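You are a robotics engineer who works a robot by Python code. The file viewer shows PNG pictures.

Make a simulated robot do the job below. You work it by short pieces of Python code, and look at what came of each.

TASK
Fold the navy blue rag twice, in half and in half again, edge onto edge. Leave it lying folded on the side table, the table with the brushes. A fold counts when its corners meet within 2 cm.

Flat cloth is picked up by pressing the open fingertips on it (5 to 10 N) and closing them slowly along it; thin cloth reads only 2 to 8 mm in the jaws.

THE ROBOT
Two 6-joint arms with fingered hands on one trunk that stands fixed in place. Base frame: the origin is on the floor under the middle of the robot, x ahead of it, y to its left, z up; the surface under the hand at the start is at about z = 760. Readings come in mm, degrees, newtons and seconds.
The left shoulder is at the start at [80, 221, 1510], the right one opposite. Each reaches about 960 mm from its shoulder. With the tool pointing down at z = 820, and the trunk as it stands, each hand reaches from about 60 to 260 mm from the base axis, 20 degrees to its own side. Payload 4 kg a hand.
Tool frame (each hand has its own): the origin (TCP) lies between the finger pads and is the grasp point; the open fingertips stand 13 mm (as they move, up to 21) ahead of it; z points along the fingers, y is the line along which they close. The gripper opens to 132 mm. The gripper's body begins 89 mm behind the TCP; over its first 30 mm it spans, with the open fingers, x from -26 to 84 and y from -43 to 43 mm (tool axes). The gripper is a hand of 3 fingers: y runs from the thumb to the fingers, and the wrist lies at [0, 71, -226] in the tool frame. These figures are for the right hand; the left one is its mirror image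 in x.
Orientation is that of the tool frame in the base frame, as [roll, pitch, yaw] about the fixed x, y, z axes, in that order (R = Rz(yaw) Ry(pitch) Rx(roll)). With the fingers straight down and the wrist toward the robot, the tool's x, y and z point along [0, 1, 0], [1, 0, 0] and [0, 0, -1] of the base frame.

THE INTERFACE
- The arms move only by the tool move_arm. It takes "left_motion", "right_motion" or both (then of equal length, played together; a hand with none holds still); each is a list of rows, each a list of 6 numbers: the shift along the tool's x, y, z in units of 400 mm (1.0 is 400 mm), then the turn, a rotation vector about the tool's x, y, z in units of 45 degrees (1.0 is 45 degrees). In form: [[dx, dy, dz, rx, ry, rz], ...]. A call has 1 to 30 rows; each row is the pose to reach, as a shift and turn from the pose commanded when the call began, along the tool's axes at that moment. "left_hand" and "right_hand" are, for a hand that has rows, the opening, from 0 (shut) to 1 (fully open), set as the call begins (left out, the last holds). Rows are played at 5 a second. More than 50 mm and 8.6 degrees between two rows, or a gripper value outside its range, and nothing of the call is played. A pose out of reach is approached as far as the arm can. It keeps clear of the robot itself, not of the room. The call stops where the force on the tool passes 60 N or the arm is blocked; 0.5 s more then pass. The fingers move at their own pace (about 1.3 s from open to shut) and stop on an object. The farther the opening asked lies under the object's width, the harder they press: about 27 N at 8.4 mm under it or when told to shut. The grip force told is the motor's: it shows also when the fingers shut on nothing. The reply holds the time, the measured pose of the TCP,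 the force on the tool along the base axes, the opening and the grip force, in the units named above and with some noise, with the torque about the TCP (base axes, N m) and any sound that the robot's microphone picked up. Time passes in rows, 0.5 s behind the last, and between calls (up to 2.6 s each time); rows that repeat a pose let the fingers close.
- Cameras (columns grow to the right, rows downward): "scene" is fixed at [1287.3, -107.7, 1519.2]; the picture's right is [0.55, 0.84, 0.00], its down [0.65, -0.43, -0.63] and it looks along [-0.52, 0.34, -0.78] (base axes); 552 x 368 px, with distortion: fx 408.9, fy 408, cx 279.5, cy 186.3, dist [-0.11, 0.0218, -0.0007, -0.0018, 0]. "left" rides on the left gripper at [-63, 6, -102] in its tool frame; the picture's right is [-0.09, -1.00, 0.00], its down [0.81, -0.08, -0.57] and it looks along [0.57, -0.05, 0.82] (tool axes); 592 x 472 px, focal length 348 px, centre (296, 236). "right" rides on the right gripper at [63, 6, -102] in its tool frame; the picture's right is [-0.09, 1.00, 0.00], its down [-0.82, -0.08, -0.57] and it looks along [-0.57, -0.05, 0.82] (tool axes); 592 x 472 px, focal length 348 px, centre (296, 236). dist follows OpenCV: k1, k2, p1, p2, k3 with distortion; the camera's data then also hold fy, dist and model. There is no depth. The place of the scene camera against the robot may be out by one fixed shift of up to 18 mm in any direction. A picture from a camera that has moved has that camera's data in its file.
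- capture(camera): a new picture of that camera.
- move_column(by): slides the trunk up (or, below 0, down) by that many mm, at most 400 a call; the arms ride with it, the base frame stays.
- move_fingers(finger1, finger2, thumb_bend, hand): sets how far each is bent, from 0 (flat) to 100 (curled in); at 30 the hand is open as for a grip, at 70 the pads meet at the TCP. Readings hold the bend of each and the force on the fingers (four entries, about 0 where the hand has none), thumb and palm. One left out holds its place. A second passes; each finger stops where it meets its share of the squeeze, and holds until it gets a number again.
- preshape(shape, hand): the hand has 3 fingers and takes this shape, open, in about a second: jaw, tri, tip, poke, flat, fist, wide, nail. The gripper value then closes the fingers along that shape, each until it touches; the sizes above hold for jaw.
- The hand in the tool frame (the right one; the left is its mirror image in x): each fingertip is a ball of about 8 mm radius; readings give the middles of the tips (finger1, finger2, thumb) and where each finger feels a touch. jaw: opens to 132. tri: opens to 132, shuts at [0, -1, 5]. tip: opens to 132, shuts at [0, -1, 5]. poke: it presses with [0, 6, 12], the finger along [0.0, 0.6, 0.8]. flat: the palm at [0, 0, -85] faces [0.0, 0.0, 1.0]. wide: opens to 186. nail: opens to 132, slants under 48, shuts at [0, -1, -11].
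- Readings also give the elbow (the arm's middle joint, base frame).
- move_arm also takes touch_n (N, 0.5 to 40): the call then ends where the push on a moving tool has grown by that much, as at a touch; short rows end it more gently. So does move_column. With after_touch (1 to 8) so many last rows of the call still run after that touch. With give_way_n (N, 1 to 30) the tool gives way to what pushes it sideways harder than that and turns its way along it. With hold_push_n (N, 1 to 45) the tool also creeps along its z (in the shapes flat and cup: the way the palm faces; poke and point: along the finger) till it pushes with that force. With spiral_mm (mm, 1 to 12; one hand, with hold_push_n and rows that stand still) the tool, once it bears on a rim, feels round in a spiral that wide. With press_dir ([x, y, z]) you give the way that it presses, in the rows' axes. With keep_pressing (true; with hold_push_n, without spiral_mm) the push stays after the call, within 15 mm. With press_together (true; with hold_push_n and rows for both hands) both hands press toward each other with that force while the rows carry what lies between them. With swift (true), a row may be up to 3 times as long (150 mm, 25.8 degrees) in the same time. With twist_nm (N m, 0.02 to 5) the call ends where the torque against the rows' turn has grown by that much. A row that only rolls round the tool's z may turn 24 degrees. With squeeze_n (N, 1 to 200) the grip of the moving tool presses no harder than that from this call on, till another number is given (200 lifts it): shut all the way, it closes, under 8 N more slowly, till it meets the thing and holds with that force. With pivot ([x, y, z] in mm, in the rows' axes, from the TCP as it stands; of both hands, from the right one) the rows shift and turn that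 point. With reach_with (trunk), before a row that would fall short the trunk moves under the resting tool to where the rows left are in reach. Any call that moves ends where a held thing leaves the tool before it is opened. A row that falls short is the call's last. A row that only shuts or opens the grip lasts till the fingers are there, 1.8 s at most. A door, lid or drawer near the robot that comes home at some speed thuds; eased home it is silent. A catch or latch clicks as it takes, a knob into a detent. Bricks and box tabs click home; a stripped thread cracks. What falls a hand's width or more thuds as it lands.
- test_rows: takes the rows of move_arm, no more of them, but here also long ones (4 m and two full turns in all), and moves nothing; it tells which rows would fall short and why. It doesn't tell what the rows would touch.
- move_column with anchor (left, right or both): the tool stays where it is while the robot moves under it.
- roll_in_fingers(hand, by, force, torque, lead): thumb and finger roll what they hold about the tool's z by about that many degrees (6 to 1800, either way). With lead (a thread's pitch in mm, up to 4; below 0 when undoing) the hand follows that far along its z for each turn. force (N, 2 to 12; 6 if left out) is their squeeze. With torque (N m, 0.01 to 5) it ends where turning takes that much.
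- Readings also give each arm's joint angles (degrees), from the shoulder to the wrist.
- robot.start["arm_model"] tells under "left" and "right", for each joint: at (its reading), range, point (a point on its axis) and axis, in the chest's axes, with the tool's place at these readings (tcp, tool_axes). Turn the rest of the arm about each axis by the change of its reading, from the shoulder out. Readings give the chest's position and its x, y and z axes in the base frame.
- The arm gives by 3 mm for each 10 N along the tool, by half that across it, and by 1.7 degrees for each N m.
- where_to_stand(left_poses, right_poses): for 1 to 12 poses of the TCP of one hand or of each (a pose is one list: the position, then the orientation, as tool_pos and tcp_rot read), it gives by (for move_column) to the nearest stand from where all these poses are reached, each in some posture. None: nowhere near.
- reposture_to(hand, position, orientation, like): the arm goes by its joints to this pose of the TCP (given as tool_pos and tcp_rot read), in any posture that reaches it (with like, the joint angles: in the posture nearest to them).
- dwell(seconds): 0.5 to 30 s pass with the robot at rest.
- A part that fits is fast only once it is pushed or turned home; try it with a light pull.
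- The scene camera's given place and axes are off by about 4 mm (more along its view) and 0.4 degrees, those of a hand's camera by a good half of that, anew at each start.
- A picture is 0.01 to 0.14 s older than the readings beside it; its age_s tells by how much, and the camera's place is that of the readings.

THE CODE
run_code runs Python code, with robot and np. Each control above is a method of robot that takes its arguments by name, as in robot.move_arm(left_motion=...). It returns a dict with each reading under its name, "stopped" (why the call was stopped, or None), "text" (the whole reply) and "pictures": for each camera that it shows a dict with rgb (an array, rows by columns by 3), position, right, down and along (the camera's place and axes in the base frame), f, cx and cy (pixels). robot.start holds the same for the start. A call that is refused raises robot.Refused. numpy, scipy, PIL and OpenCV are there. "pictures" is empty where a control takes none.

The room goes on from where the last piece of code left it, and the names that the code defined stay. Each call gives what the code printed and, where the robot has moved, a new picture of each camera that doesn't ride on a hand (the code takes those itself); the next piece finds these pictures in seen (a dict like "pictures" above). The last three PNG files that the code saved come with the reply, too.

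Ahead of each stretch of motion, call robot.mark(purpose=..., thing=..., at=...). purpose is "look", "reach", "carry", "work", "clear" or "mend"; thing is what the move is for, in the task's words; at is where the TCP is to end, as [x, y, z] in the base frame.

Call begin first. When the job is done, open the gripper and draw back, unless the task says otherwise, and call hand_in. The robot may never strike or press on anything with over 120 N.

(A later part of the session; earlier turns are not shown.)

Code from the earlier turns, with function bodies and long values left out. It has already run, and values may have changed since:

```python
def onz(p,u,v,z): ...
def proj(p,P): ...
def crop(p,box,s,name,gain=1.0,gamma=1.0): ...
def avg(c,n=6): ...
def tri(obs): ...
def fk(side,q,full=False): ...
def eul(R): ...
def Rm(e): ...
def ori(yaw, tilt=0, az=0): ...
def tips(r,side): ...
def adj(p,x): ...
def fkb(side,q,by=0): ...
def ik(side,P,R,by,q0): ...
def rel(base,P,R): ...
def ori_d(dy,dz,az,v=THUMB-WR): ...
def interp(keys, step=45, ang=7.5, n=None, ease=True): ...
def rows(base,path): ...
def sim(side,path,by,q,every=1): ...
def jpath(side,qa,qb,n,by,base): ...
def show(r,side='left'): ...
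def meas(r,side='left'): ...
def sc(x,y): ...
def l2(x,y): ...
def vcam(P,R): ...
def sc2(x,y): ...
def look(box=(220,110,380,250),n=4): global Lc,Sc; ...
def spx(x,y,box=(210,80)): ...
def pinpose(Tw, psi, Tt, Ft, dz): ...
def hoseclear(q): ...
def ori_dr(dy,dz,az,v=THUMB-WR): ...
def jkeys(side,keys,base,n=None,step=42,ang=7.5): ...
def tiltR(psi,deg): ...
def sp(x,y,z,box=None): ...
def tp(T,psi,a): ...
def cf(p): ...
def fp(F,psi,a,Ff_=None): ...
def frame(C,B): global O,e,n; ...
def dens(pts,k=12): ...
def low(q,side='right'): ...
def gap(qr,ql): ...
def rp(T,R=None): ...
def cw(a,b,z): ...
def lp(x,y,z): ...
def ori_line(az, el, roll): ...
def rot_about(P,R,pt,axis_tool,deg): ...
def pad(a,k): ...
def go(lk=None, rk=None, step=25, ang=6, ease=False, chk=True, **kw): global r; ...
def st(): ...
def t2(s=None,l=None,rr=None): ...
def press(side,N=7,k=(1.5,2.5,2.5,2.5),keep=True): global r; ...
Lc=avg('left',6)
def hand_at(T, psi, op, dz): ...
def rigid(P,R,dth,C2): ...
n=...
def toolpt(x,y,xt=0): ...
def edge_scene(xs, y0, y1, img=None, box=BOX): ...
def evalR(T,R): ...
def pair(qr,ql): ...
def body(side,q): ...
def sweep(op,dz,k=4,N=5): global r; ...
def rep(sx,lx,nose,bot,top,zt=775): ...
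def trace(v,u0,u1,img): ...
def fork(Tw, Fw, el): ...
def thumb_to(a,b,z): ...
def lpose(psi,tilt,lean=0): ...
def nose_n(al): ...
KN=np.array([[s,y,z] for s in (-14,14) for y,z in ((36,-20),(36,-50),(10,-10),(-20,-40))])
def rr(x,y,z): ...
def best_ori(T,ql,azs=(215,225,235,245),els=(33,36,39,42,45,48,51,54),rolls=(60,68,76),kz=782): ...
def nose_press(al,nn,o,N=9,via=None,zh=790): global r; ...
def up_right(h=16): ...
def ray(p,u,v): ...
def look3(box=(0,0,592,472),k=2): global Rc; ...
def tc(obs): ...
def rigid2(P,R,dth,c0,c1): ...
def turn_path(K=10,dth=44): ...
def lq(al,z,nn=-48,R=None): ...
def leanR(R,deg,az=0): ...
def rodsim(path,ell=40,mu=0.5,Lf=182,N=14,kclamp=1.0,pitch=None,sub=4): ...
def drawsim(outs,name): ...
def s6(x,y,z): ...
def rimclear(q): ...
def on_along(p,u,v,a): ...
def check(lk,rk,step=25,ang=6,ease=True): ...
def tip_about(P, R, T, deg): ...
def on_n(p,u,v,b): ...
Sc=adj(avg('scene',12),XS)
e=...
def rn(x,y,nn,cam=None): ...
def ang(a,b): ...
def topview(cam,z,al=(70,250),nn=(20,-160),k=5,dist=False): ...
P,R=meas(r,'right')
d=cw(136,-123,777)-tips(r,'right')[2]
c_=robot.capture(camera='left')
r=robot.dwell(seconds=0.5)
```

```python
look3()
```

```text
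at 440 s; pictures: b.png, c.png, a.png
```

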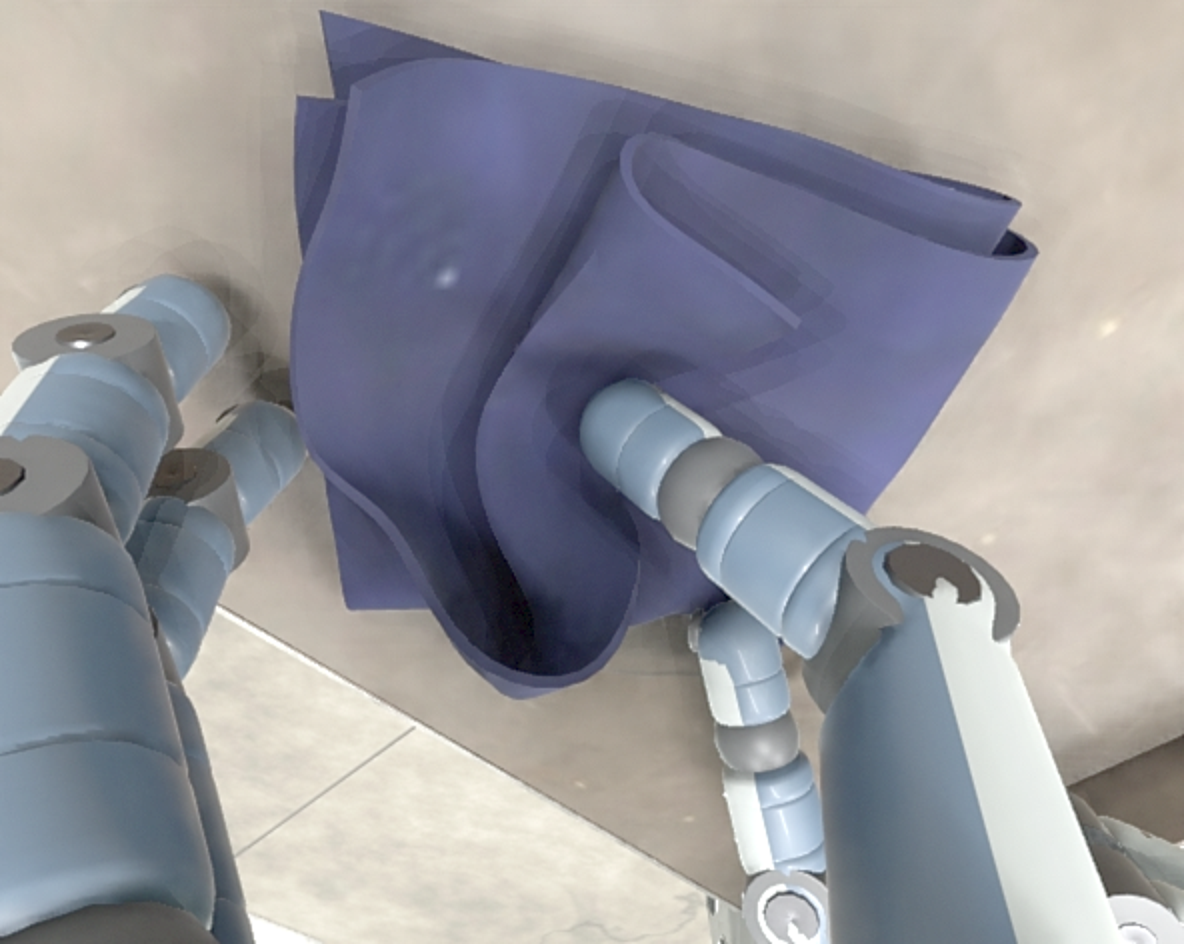

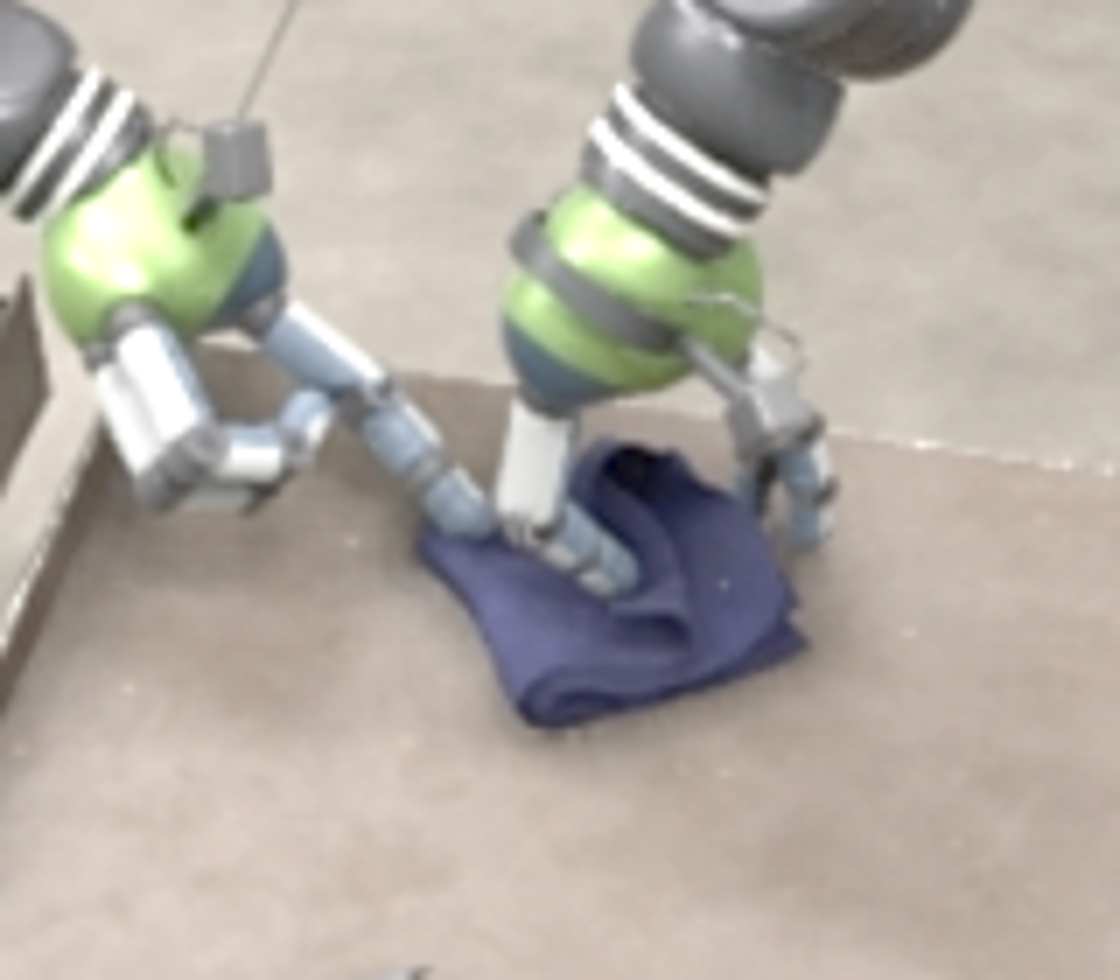

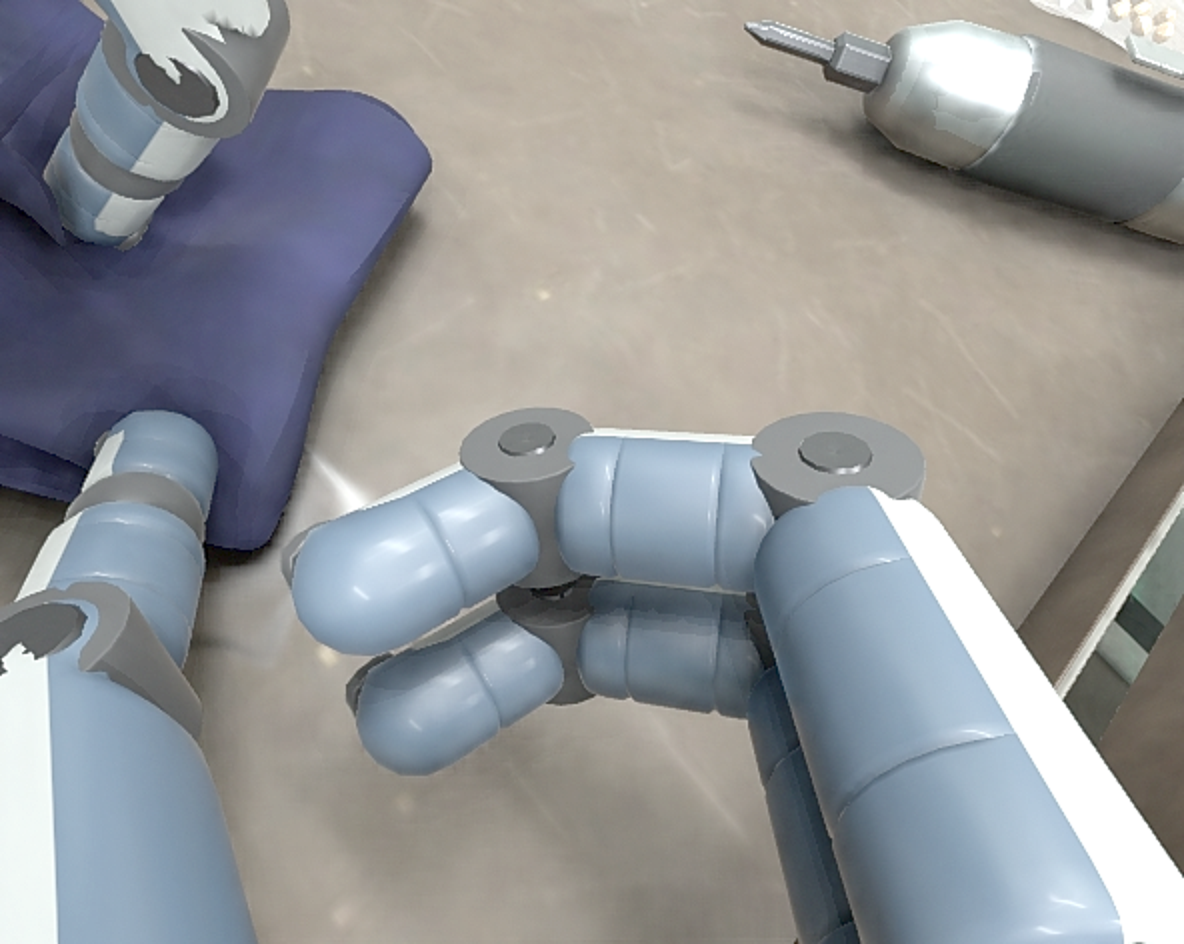

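```python
P,R=meas(r,'right')
Rf=ori_line(236,40,95)
rk=[(P+[0,0,12],R),rp(cw(124,-118,798),ori_line(216,37,93)),rp(cw(101,-88,801),ori_line(226,39,94)),rp(cw(101,-58,801),Rf),rp(cw(114,-44,795),Rf),rp(cw(119.5,-43,783),Rf)]
_=check(None,rk,step=16,ang=6)
P_,R_=rk[-1]; kk=P_+KN@R_.T; print(kk.round().tolist())
```

```text
[175.0, -71.0, 784.0] [137.0, -122.0, 782.0] 0.0 0.0 (32, 'thumb') low 860 rim 46 hose 201 kn 804
[175.0, -71.0, 784.0] [136.0, -123.0, 791.0] 0.0 0.0 (33, 'thumb') low 860 rim 53 hose 197 kn 813
[175.0, -71.0, 784.0] [126.0, -119.0, 798.0] 0.0 0.0 (31, 'thumb') low 860 rim 60 hose 179 kn 823
[175.0, -71.0, 784.0] [117.0, -113.0, 799.0] 0.0 0.0 (28, 'thumb') low 860 rim 62 hose 160 kn 826
[175.0, -71.0, 784.0] [109.0, -104.0, 800.0] 0.0 0.0 (24, 'thumb') low 862 rim 64 hose 140 kn 828
[175.0, -71.0, 784.0] [103.0, -94.0, 801.0] 0.0 0.0 (22, 'thumb') low 866 rim 66 hose 121 kn 829
[175.0, -71.0, 784.0] [101.0, -84.0, 801.0] 0.0 0.0 (20, 'thumb') low 873 rim 70 hose 106 kn 830
[175.0, -71.0, 784.0] [100.0, -74.0, 801.0] 0.0 0.0 (19, 'thumb') low 882 rim 74 hose 92 kn 831
[175.0, -71.0, 784.0] [101.0, -64.0, 801.0] 0.0 0.0 (20, 'thumb') low 892 rim 79 hose 78 kn 831
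[175.0, -71.0, 784.0] [103.0, -54.0, 801.0] 0.0 0.0 (21, 'thumb') low 904 rim 84 hose 68 kn 831
[175.0, -71.0, 784.0] [113.0, -44.0, 796.0] 0.0 0.0 (22, 'thumb2') low 917 rim 90 hose 72 kn 826
[175.0, -71.0, 784.0] [118.0, -43.0, 788.0] 0.0 0.0 (18, 'thumb') low 921 rim 88 hose 76 kn 819
[175.0, -71.0, 784.0] [120.0, -43.0, 783.0] 0.0 0.0 (16, 'thumb') low 920 rim 85 hose 78 kn 813
[[767.0, 148.0, 829.0], [742.0, 140.0, 844.0], [762.0, 171.0, 813.0], [723.0, 186.0, 817.0], [775.0, 164.0, 850.0], [750.0, 157.0, 866.0], [770.0, 187.0, 835.0], [731.0, 202.0, 838.0]]
at 440 s; pictures: none, as the robot has not moved
```

```python
robot.mark(purpose="work",thing="navy blue rag",at=[float(v) for v in rp(cw(120,-43,777),Rf)[0]])
go(rk=rk,step=16,ang=6,ease=True)
look3()
```

```text
rows 13 err 0.0 gap 17.0 hose 68.0 low 860.0
t 443.3 None L [[250.3, -57.8, 776.7], [249.6, -82.0, 775.2], [167.9, -70.6, 779.4]] [0.3, 0.5, 4.5] R thumb [116.2, -42.4, 777.4] [-0.1, -0.4, 1.5]
at 443 s; pictures: scene, b.png, c.png, a.png
```

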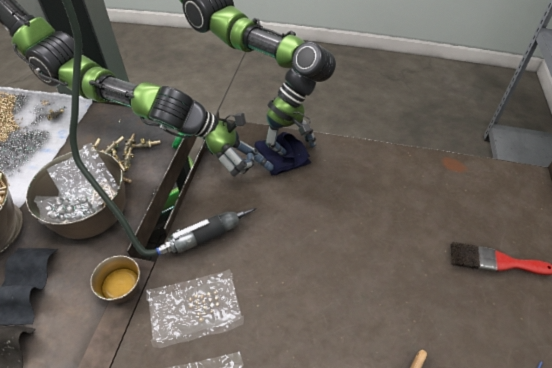

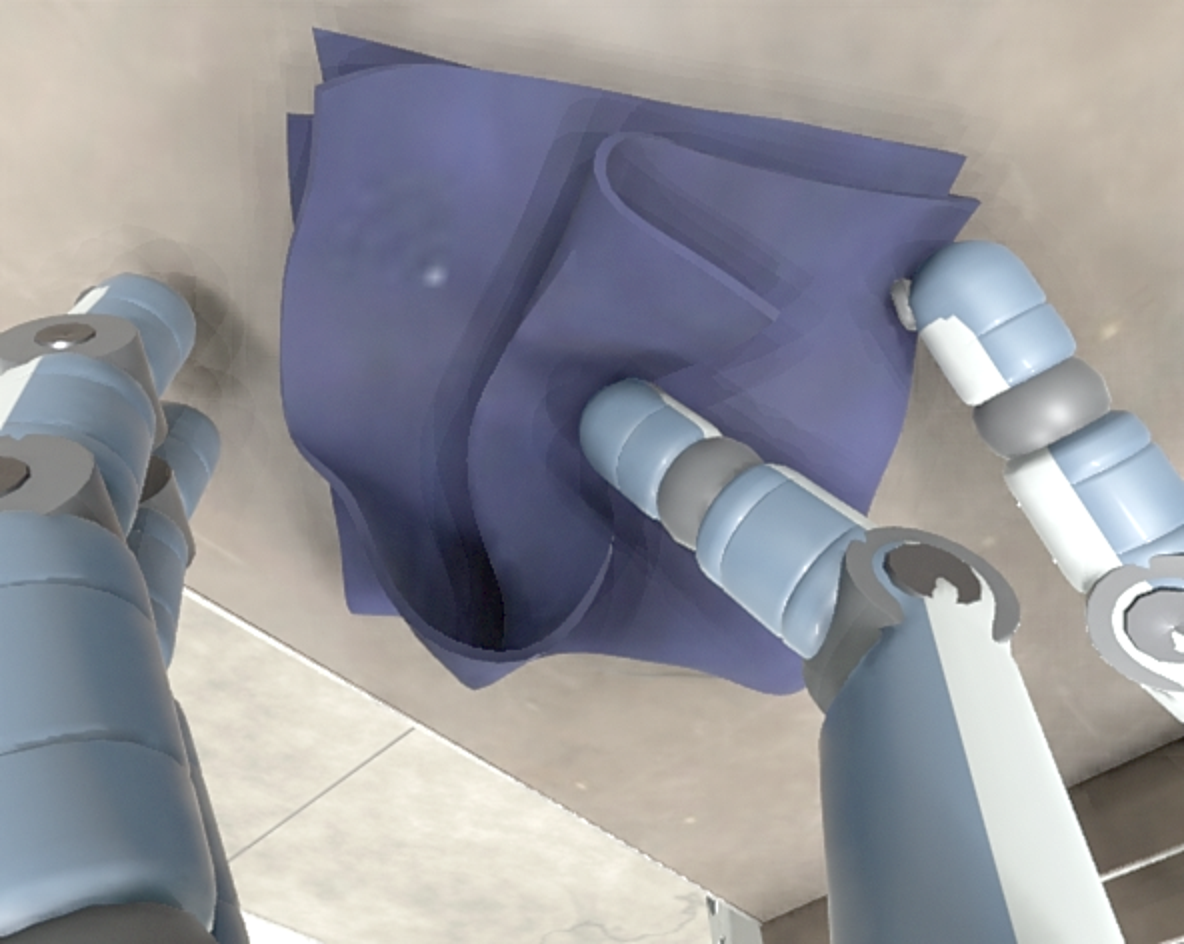

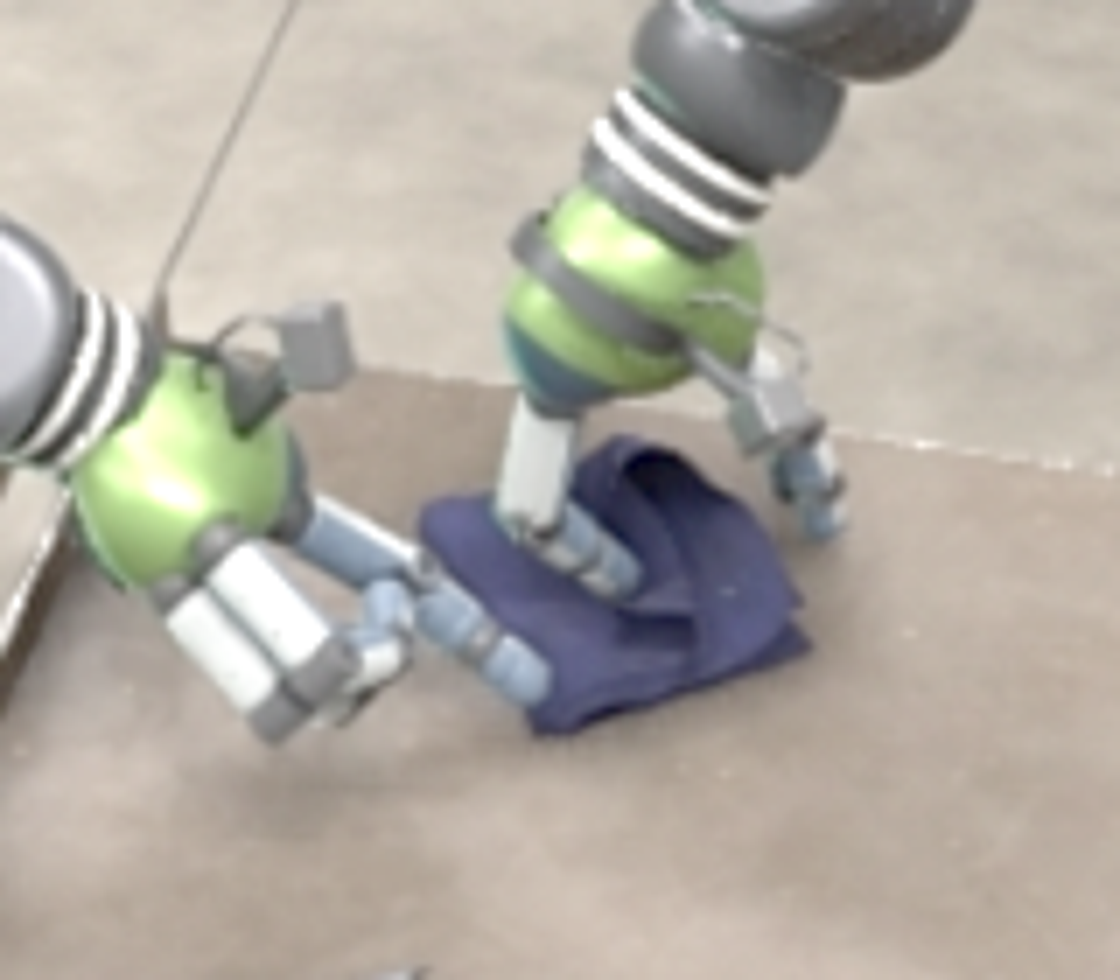

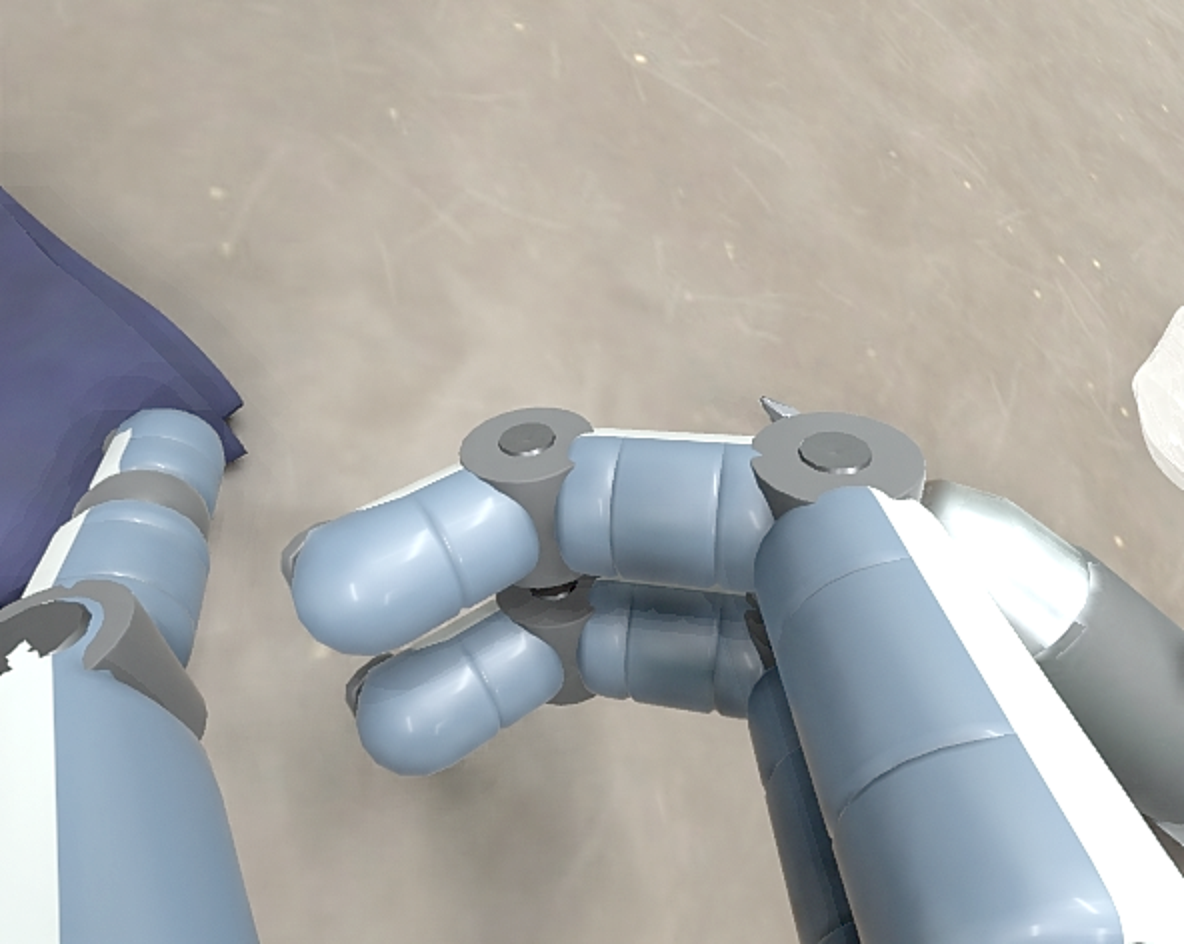

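```python
print('outer nose',t2(l=(980,200),rr=(246,453)),'inner',t2(l=(966,156),rr=(243,404)))
print('D',t2(l=(316,88),s=(792,622)),'A',t2(l=(288,114),s=(803,604)),'B',t2(l=(313,27),s=(812,648)))
print('NR',t2(l=(474,688),s=(622,436)),'NL',[lp(350,612,z).tolist() for z in (770,776)])
print('hem nose',t2(l=(795,693),s=(420,520)))
print('nose',[lp(*p,770).tolist() for p in [(950,243),(912,380),(868,508)]])
print('turn',t2(l=(596,160),s=(700,650)),'C',t2(l=(778,318),s=(618,615)))
```

```text
outer nose ([112.3, -31.6, 764.6], 1.6) inner ([119.0, -24.8, 767.7], 1.6)
D ([217.0, -22.5, 773.5], 1.7) A ([221.6, -25.3, 777.2], 0.3) B ([220.2, -15.0, 764.8], 0.7)
NR ([191.9, -103.4, 809.5], 1.1) NL [[225.2, -127.9, 770.0], [223.0, -122.0, 776.0]]
hem nose ([122.7, -131.1, 780.6], 3.8)
nose [[117.1, -36.4, 770.0], [115.1, -61.6, 770.0], [114.6, -91.1, 770.0]]
turn ([178.7, -27.3, 774.3], 1.0) C ([152.7, -41.4, 794.4], 2.1)
at 443 s; pictures: none, as the robot has not moved
```

```python
LH=9.5
P,R=meas(r,'right'); d=cw(119,-42,776)-tips(r,'right')[2]
robot.mark(purpose="work",thing="navy blue rag",at=[float(v) for v in P+d])
r=robot.move_arm(right_motion=rows((P,R),[(P+d*0.6,R)]+[(P+d,R)]*4),hold_push_n=10,press_dir=(R.T@np.array([0,0,-1.])).tolist(),keep_pressing=True); st()
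P,R=meas(r,'left')
lk=[(P+[0,0,6],R),(P+[0,0,12]+8*e+1*n,R),(P+[0,0,14]+22*e+4*n,R)]
robot.mark(purpose="work",thing="navy blue rag",at=[float(v) for v in lk[-1][0]])
go(lk=lk,step=6,ease=True)
look3()
```

```text
t 444.5 None L [[249.8, -57.6, 776.8], [249.1, -81.7, 775.3], [168.4, -70.4, 779.1]] [-0.5, 0.1, 2.9] R thumb [117.6, -39.8, 774.3] [-1.1, -2.2, 8.8]
rows 8 err 0.0 gap 31.0 hose 83.0 low 917.0
t 447.0 None L [[271.7, -54.2, 787.4], [271.0, -78.4, 785.9], [188.2, -67.0, 789.7]] [-0.2, -0.3, 0.4] R thumb [119.7, -40.2, 772.0] [-1.0, -1.4, 9.9]
at 447 s; pictures: scene, b.png, c.png, a.png
```

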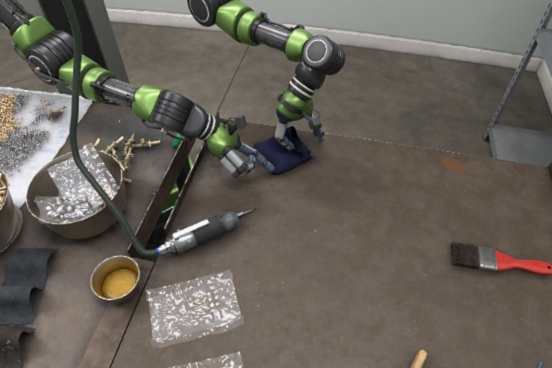

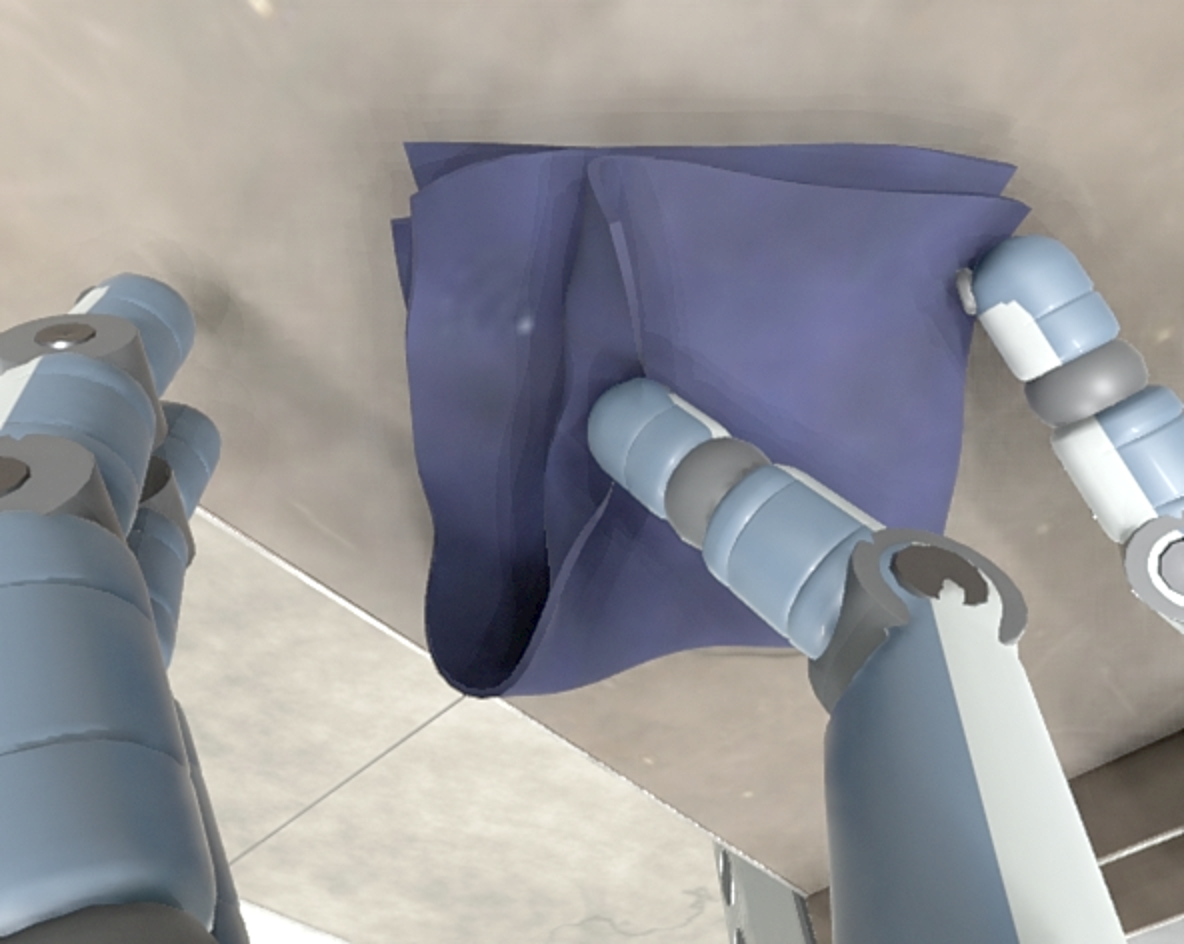

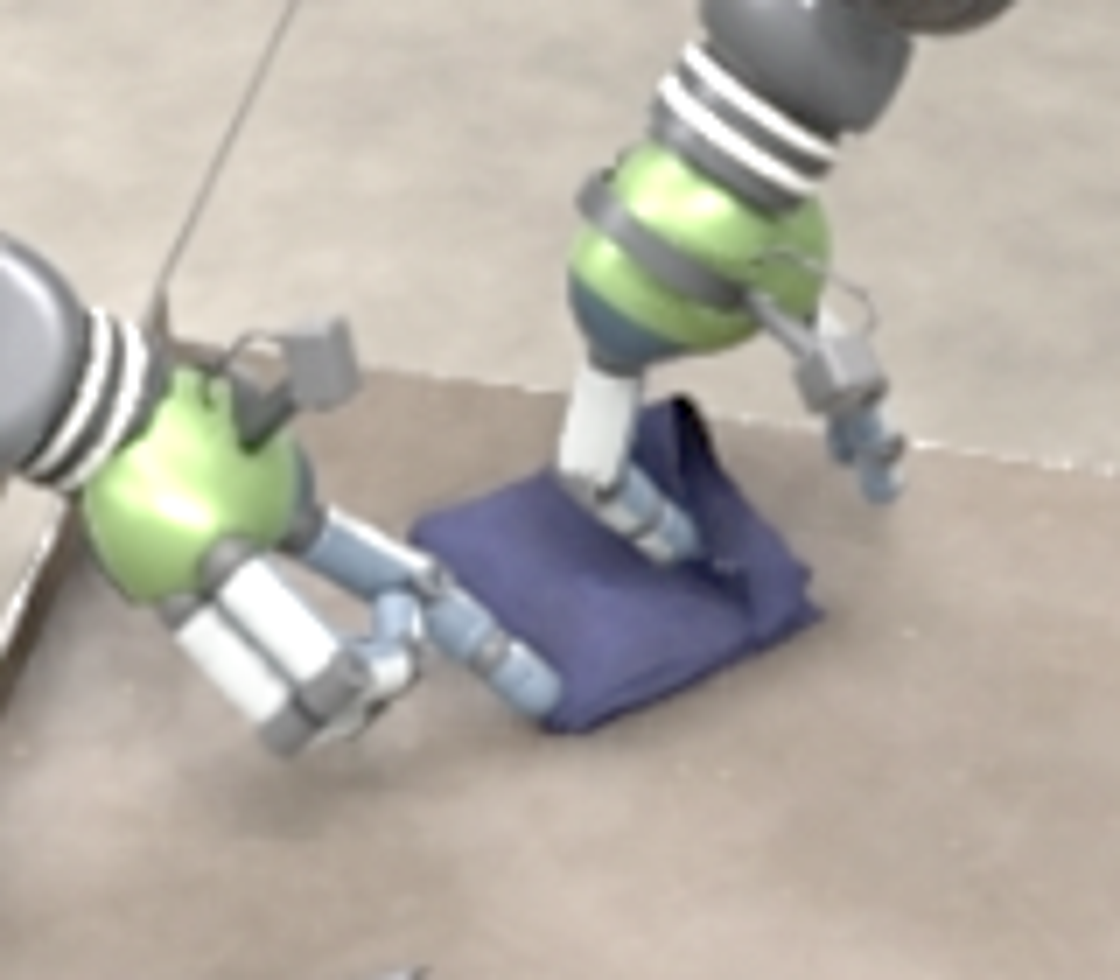

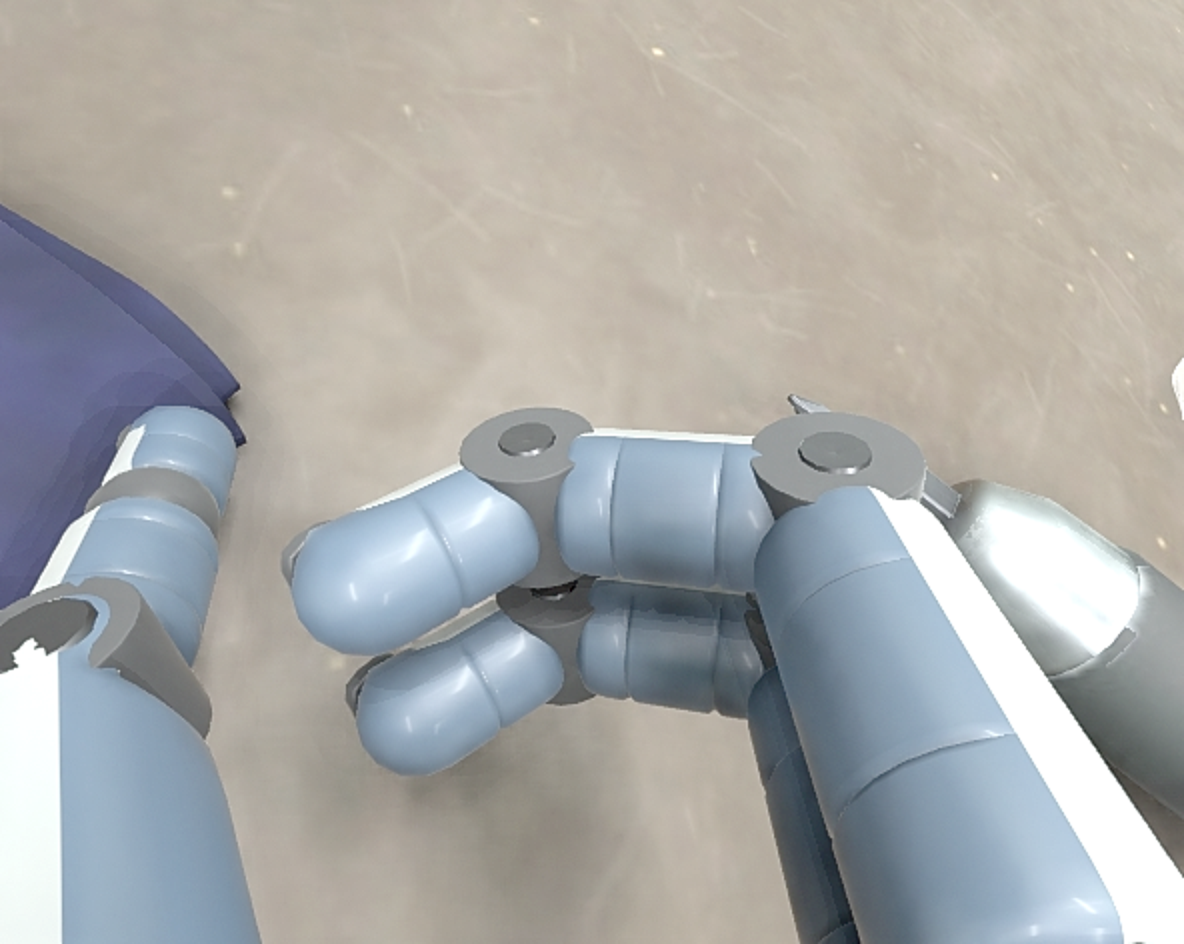

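```python
print('outer nose',t2(l=(1031,208),rr=(246,441)),'inner',t2(l=(1017,167),rr=(241,387)))
print('D',t2(l=(412,197),s=(808,590)),'A',t2(l=(391,220),s=(812,572)),'B',t2(l=(404,143),s=(828,612)))
print('NR',t2(l=(485,696),s=(680,398)))
print('C',t2(l=(617,222),s=(735,568)),'turn',t2(l=(592,160),s=(752,620)))
print('hem nose',cf(sp(412,530,776)))
print('flap hem',[(z,lp(700,648,z).tolist(),lp(600,682,z).tolist()) for z in (778,786,794)])
crop(Sc,(250,115,325,185),14,'c.png',1.7,0.55)
crop(Lc,(180,50,420,360),3,'b.png',1.8,0.55)
```

```text
outer nose ([117.1, -28.7, 765.4], 0.8) inner ([124.6, -21.6, 768.6], 0.7)
D ([229.8, -34.5, 771.6], 0.3) A ([232.6, -37.2, 777.0], 0.0) B ([232.6, -26.3, 766.1], 0.6)
NR ([211.0, -96.0, 825.3], 1.1)
C ([195.7, -29.4, 804.0], 1.5) turn ([199.7, -24.6, 780.8], 0.3)
hem nose [ 118.1 -127.3  776. ]
flap hem [(778, [163.0, -134.4, 778.0], [186.8, -148.3, 778.0]), (786, [165.7, -126.0, 786.0], [187.9, -139.0, 786.0]), (794, [168.5, -117.6, 794.0], [189.1, -129.7, 794.0])]
at 447 s; pictures: c.png, b.png
```

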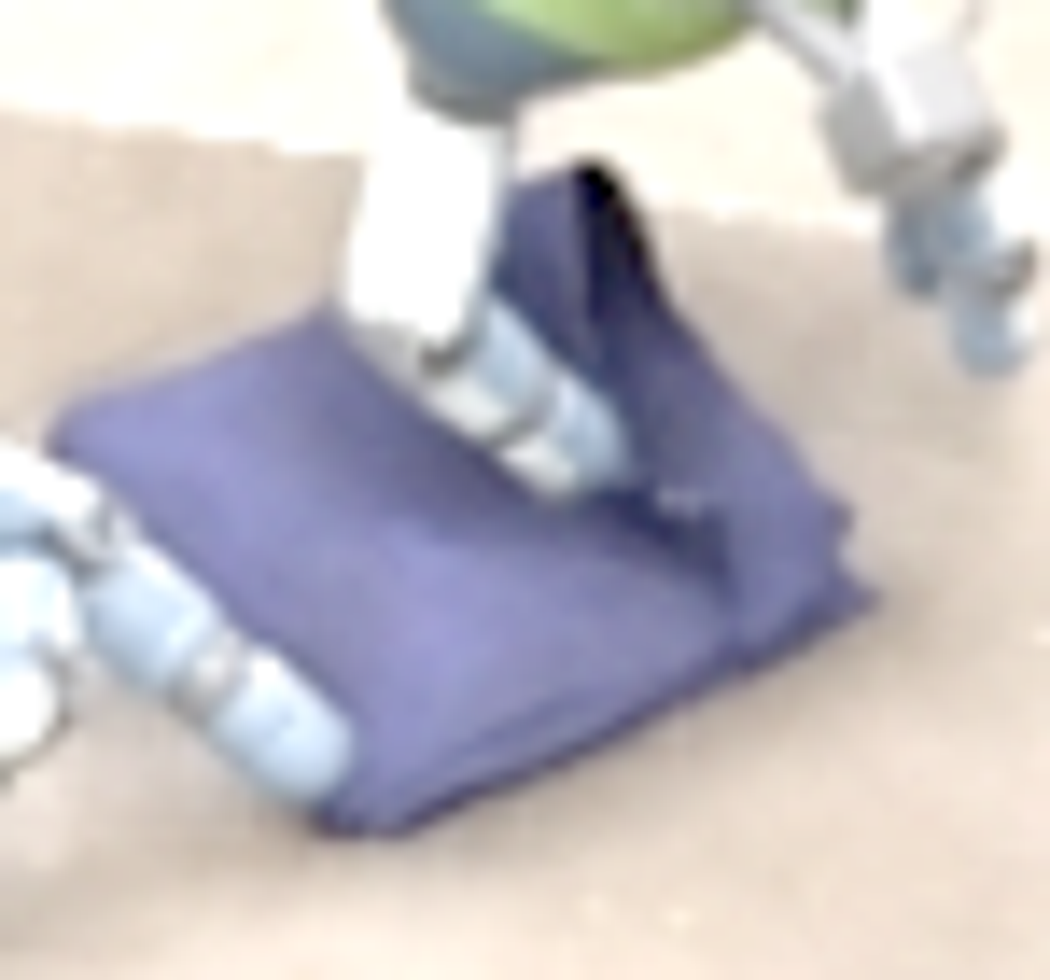

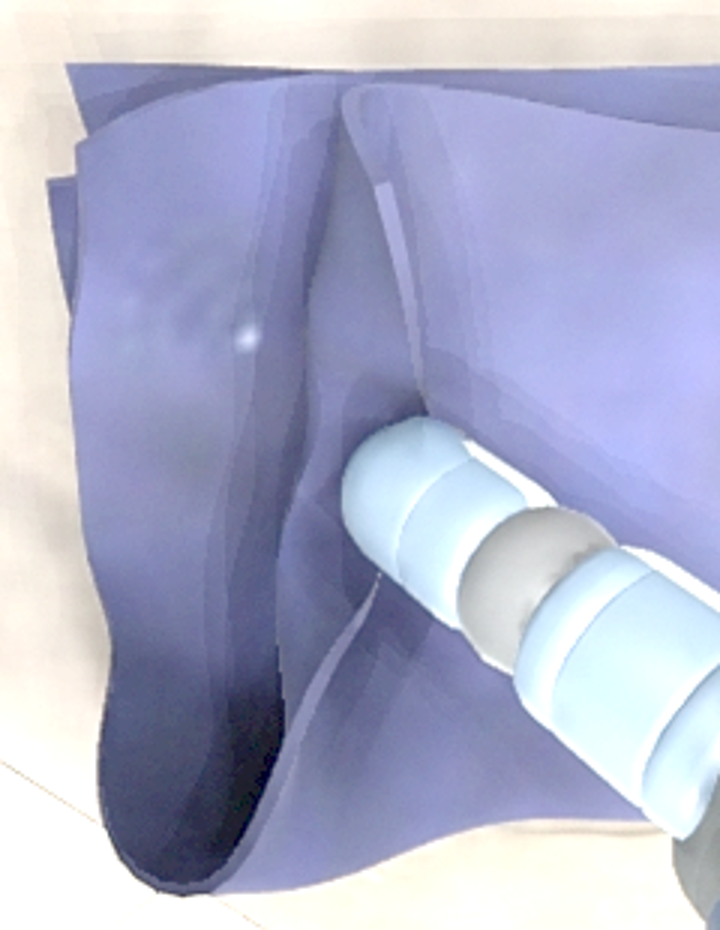

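```python
P,R=meas(r,'left')
lk=[(P+[0,0,14],R),(P+[0,0,27]-8*e-1*n,R),(P+[0,0,24]-26*e-5*n,R)]
robot.mark(purpose="mend",thing="navy blue rag",at=[float(v) for v in lk[-1][0]])
go(lk=lk,step=9,ease=True)
look3()
```

```text
rows 8 err 0.0 gap 42.0 hose 82.0 low 917.0
t 449.0 None L [[246.2, -57.7, 813.5], [245.6, -81.9, 812.1], [162.7, -70.8, 815.7]] [0.1, 0.6, -0.6] R thumb [119.7, -40.2, 771.9] [-1.1, -2.0, 10.6]
at 449 s; pictures: scene, b.png, c.png, a.png
```

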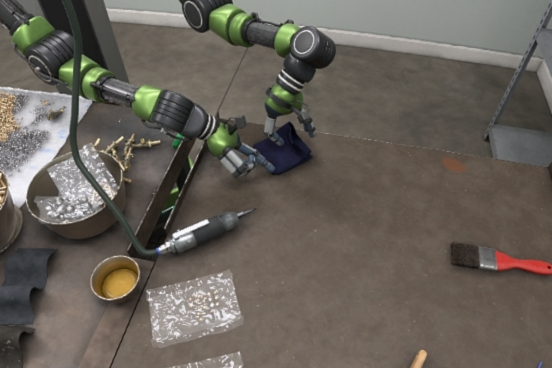

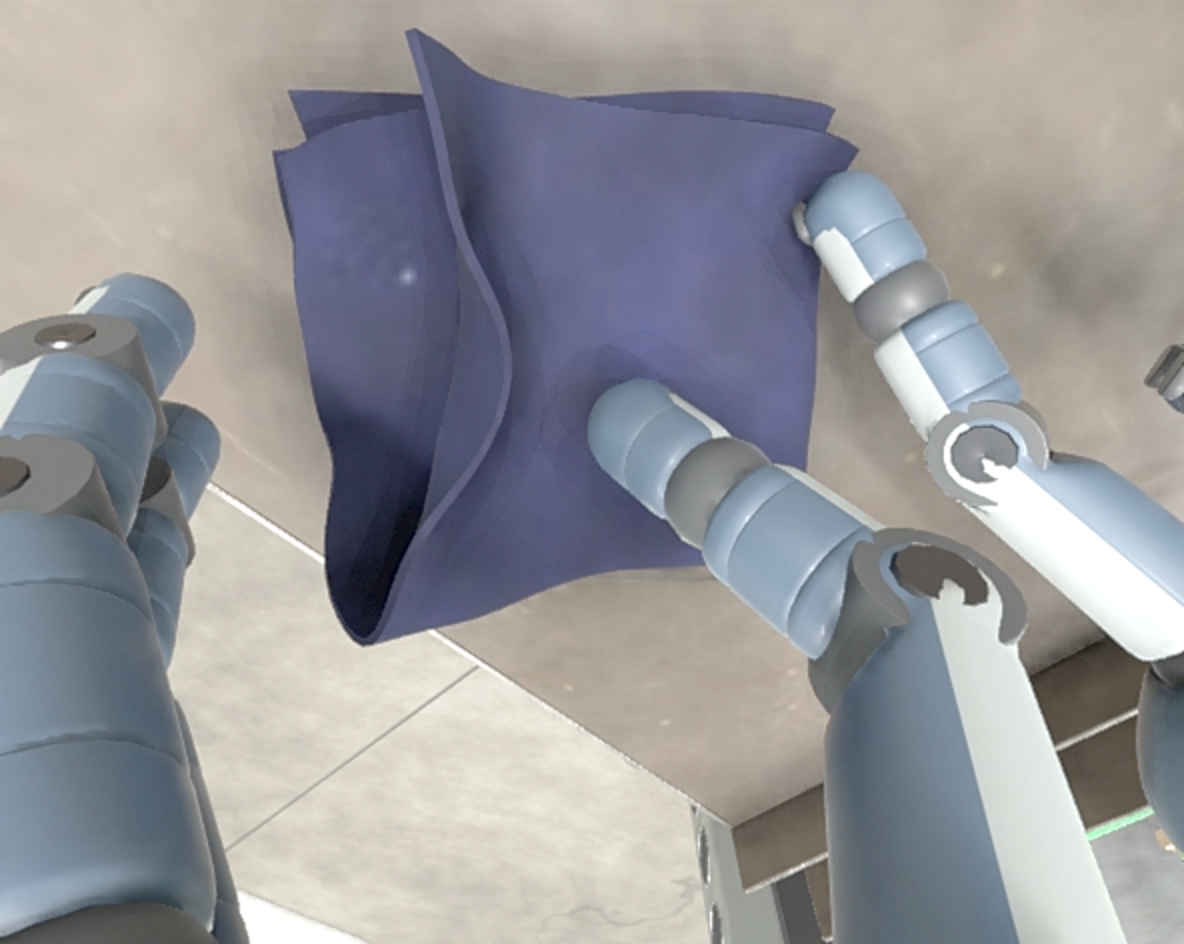

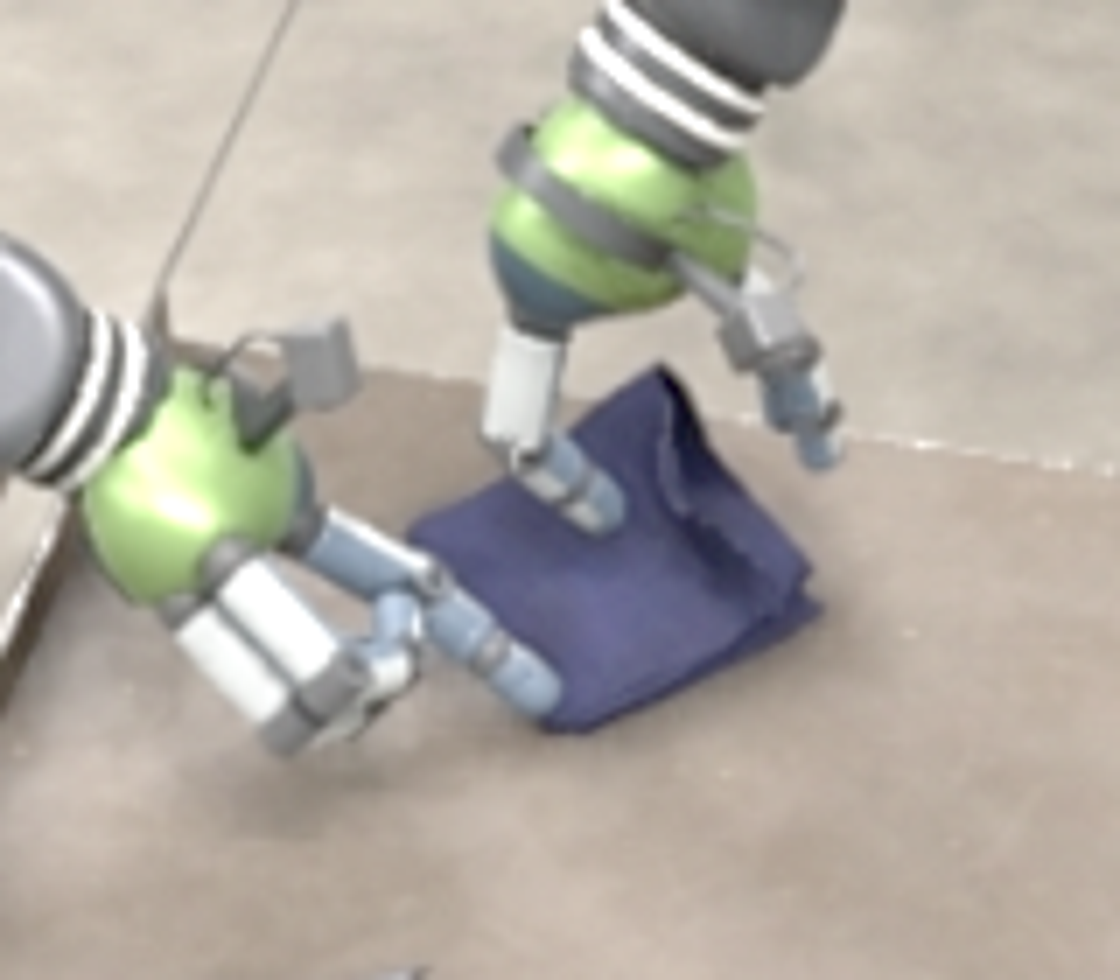

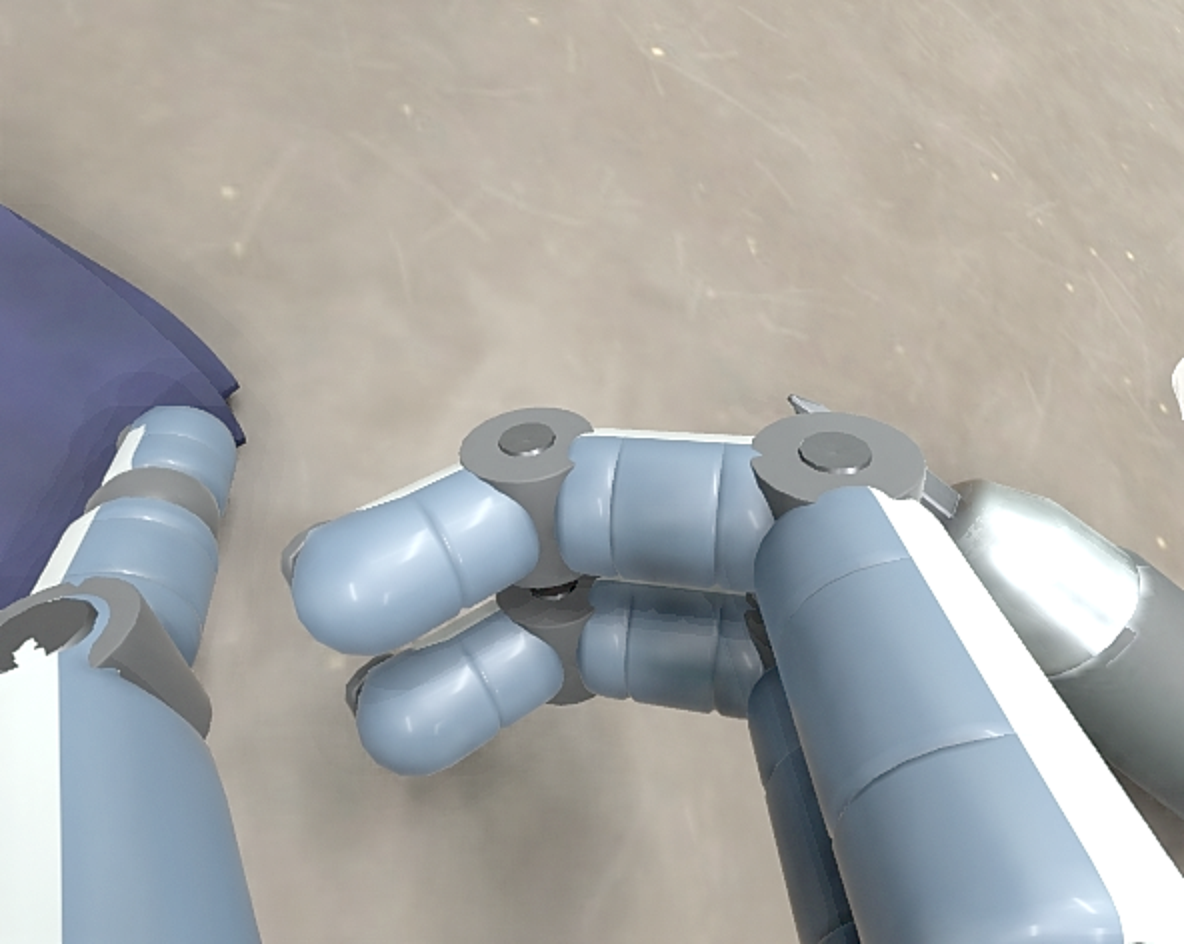

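```python
print('C',t2(l=(412,31),s=(778,592)),t2(l=(412,31),s=(770,585)))
print('mid edge',t2(l=(508,380),s=(680,510)),t2(l=(500,420),s=(668,490)))
print('NR',t2(l=(365,643),s=(662,365)))
print('D/A',t2(l=(274,152),s=(810,570)),'B',t2(l=(289,91),s=(826,607)))
print('crease',[(z,lp(459,300,z).tolist(),lp(440,440,z).tolist()) for z in (776,784,792)])
print('hem',[(z,lp(700,567,z).tolist(),lp(600,573,z).tolist(),lp(480,617,z).tolist()) for z in (776,786,796,810)])
print('nose',[lp(*p,772).tolist() for p in [(817,300),(808,460)]], cf(sp(408,530,776)))
crop(Sc,(250,110,325,180),14,'c.png',1.7,0.55)
crop(Lc,(120,0,440,340),3,'b.png',1.8,0.55)
```

```text
C ([202.5, -14.9, 802.6], 0.1) ([200.5, -15.3, 806.9], 1.1)
mid edge ([188.8, -63.6, 808.9], 3.3) ([189.1, -70.8, 812.1], 2.4)
NR ([208.2, -104.3, 835.9], 1.3)
D/A ([232.9, -37.5, 778.1], 1.0) B ([233.4, -27.8, 767.0], 0.1)
crease [(776, [200.0, -64.1, 776.0], [205.2, -99.4, 776.0]), (784, [198.9, -61.3, 784.0], [203.8, -94.7, 784.0]), (792, [197.8, -58.5, 792.0], [202.4, -89.9, 792.0])]
hem [(776, [135.1, -135.0, 776.0], [162.6, -139.0, 776.0], [195.6, -157.7, 776.0]), (786, [138.1, -126.7, 786.0], [163.7, -130.4, 786.0], [194.5, -147.8, 786.0]), (796, [141.1, -118.4, 796.0], [164.8, -121.8, 796.0], [193.4, -138.0, 796.0]), (810, [145.3, -106.7, 810.0], [166.4, -109.7, 810.0], [191.8, -124.1, 810.0])]
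nose [[120.8, -59.3, 772.0], [112.1, -101.0, 772.0]] [ 116.8 -128.   776. ]
at 449 s; pictures: c.png, b.png
```

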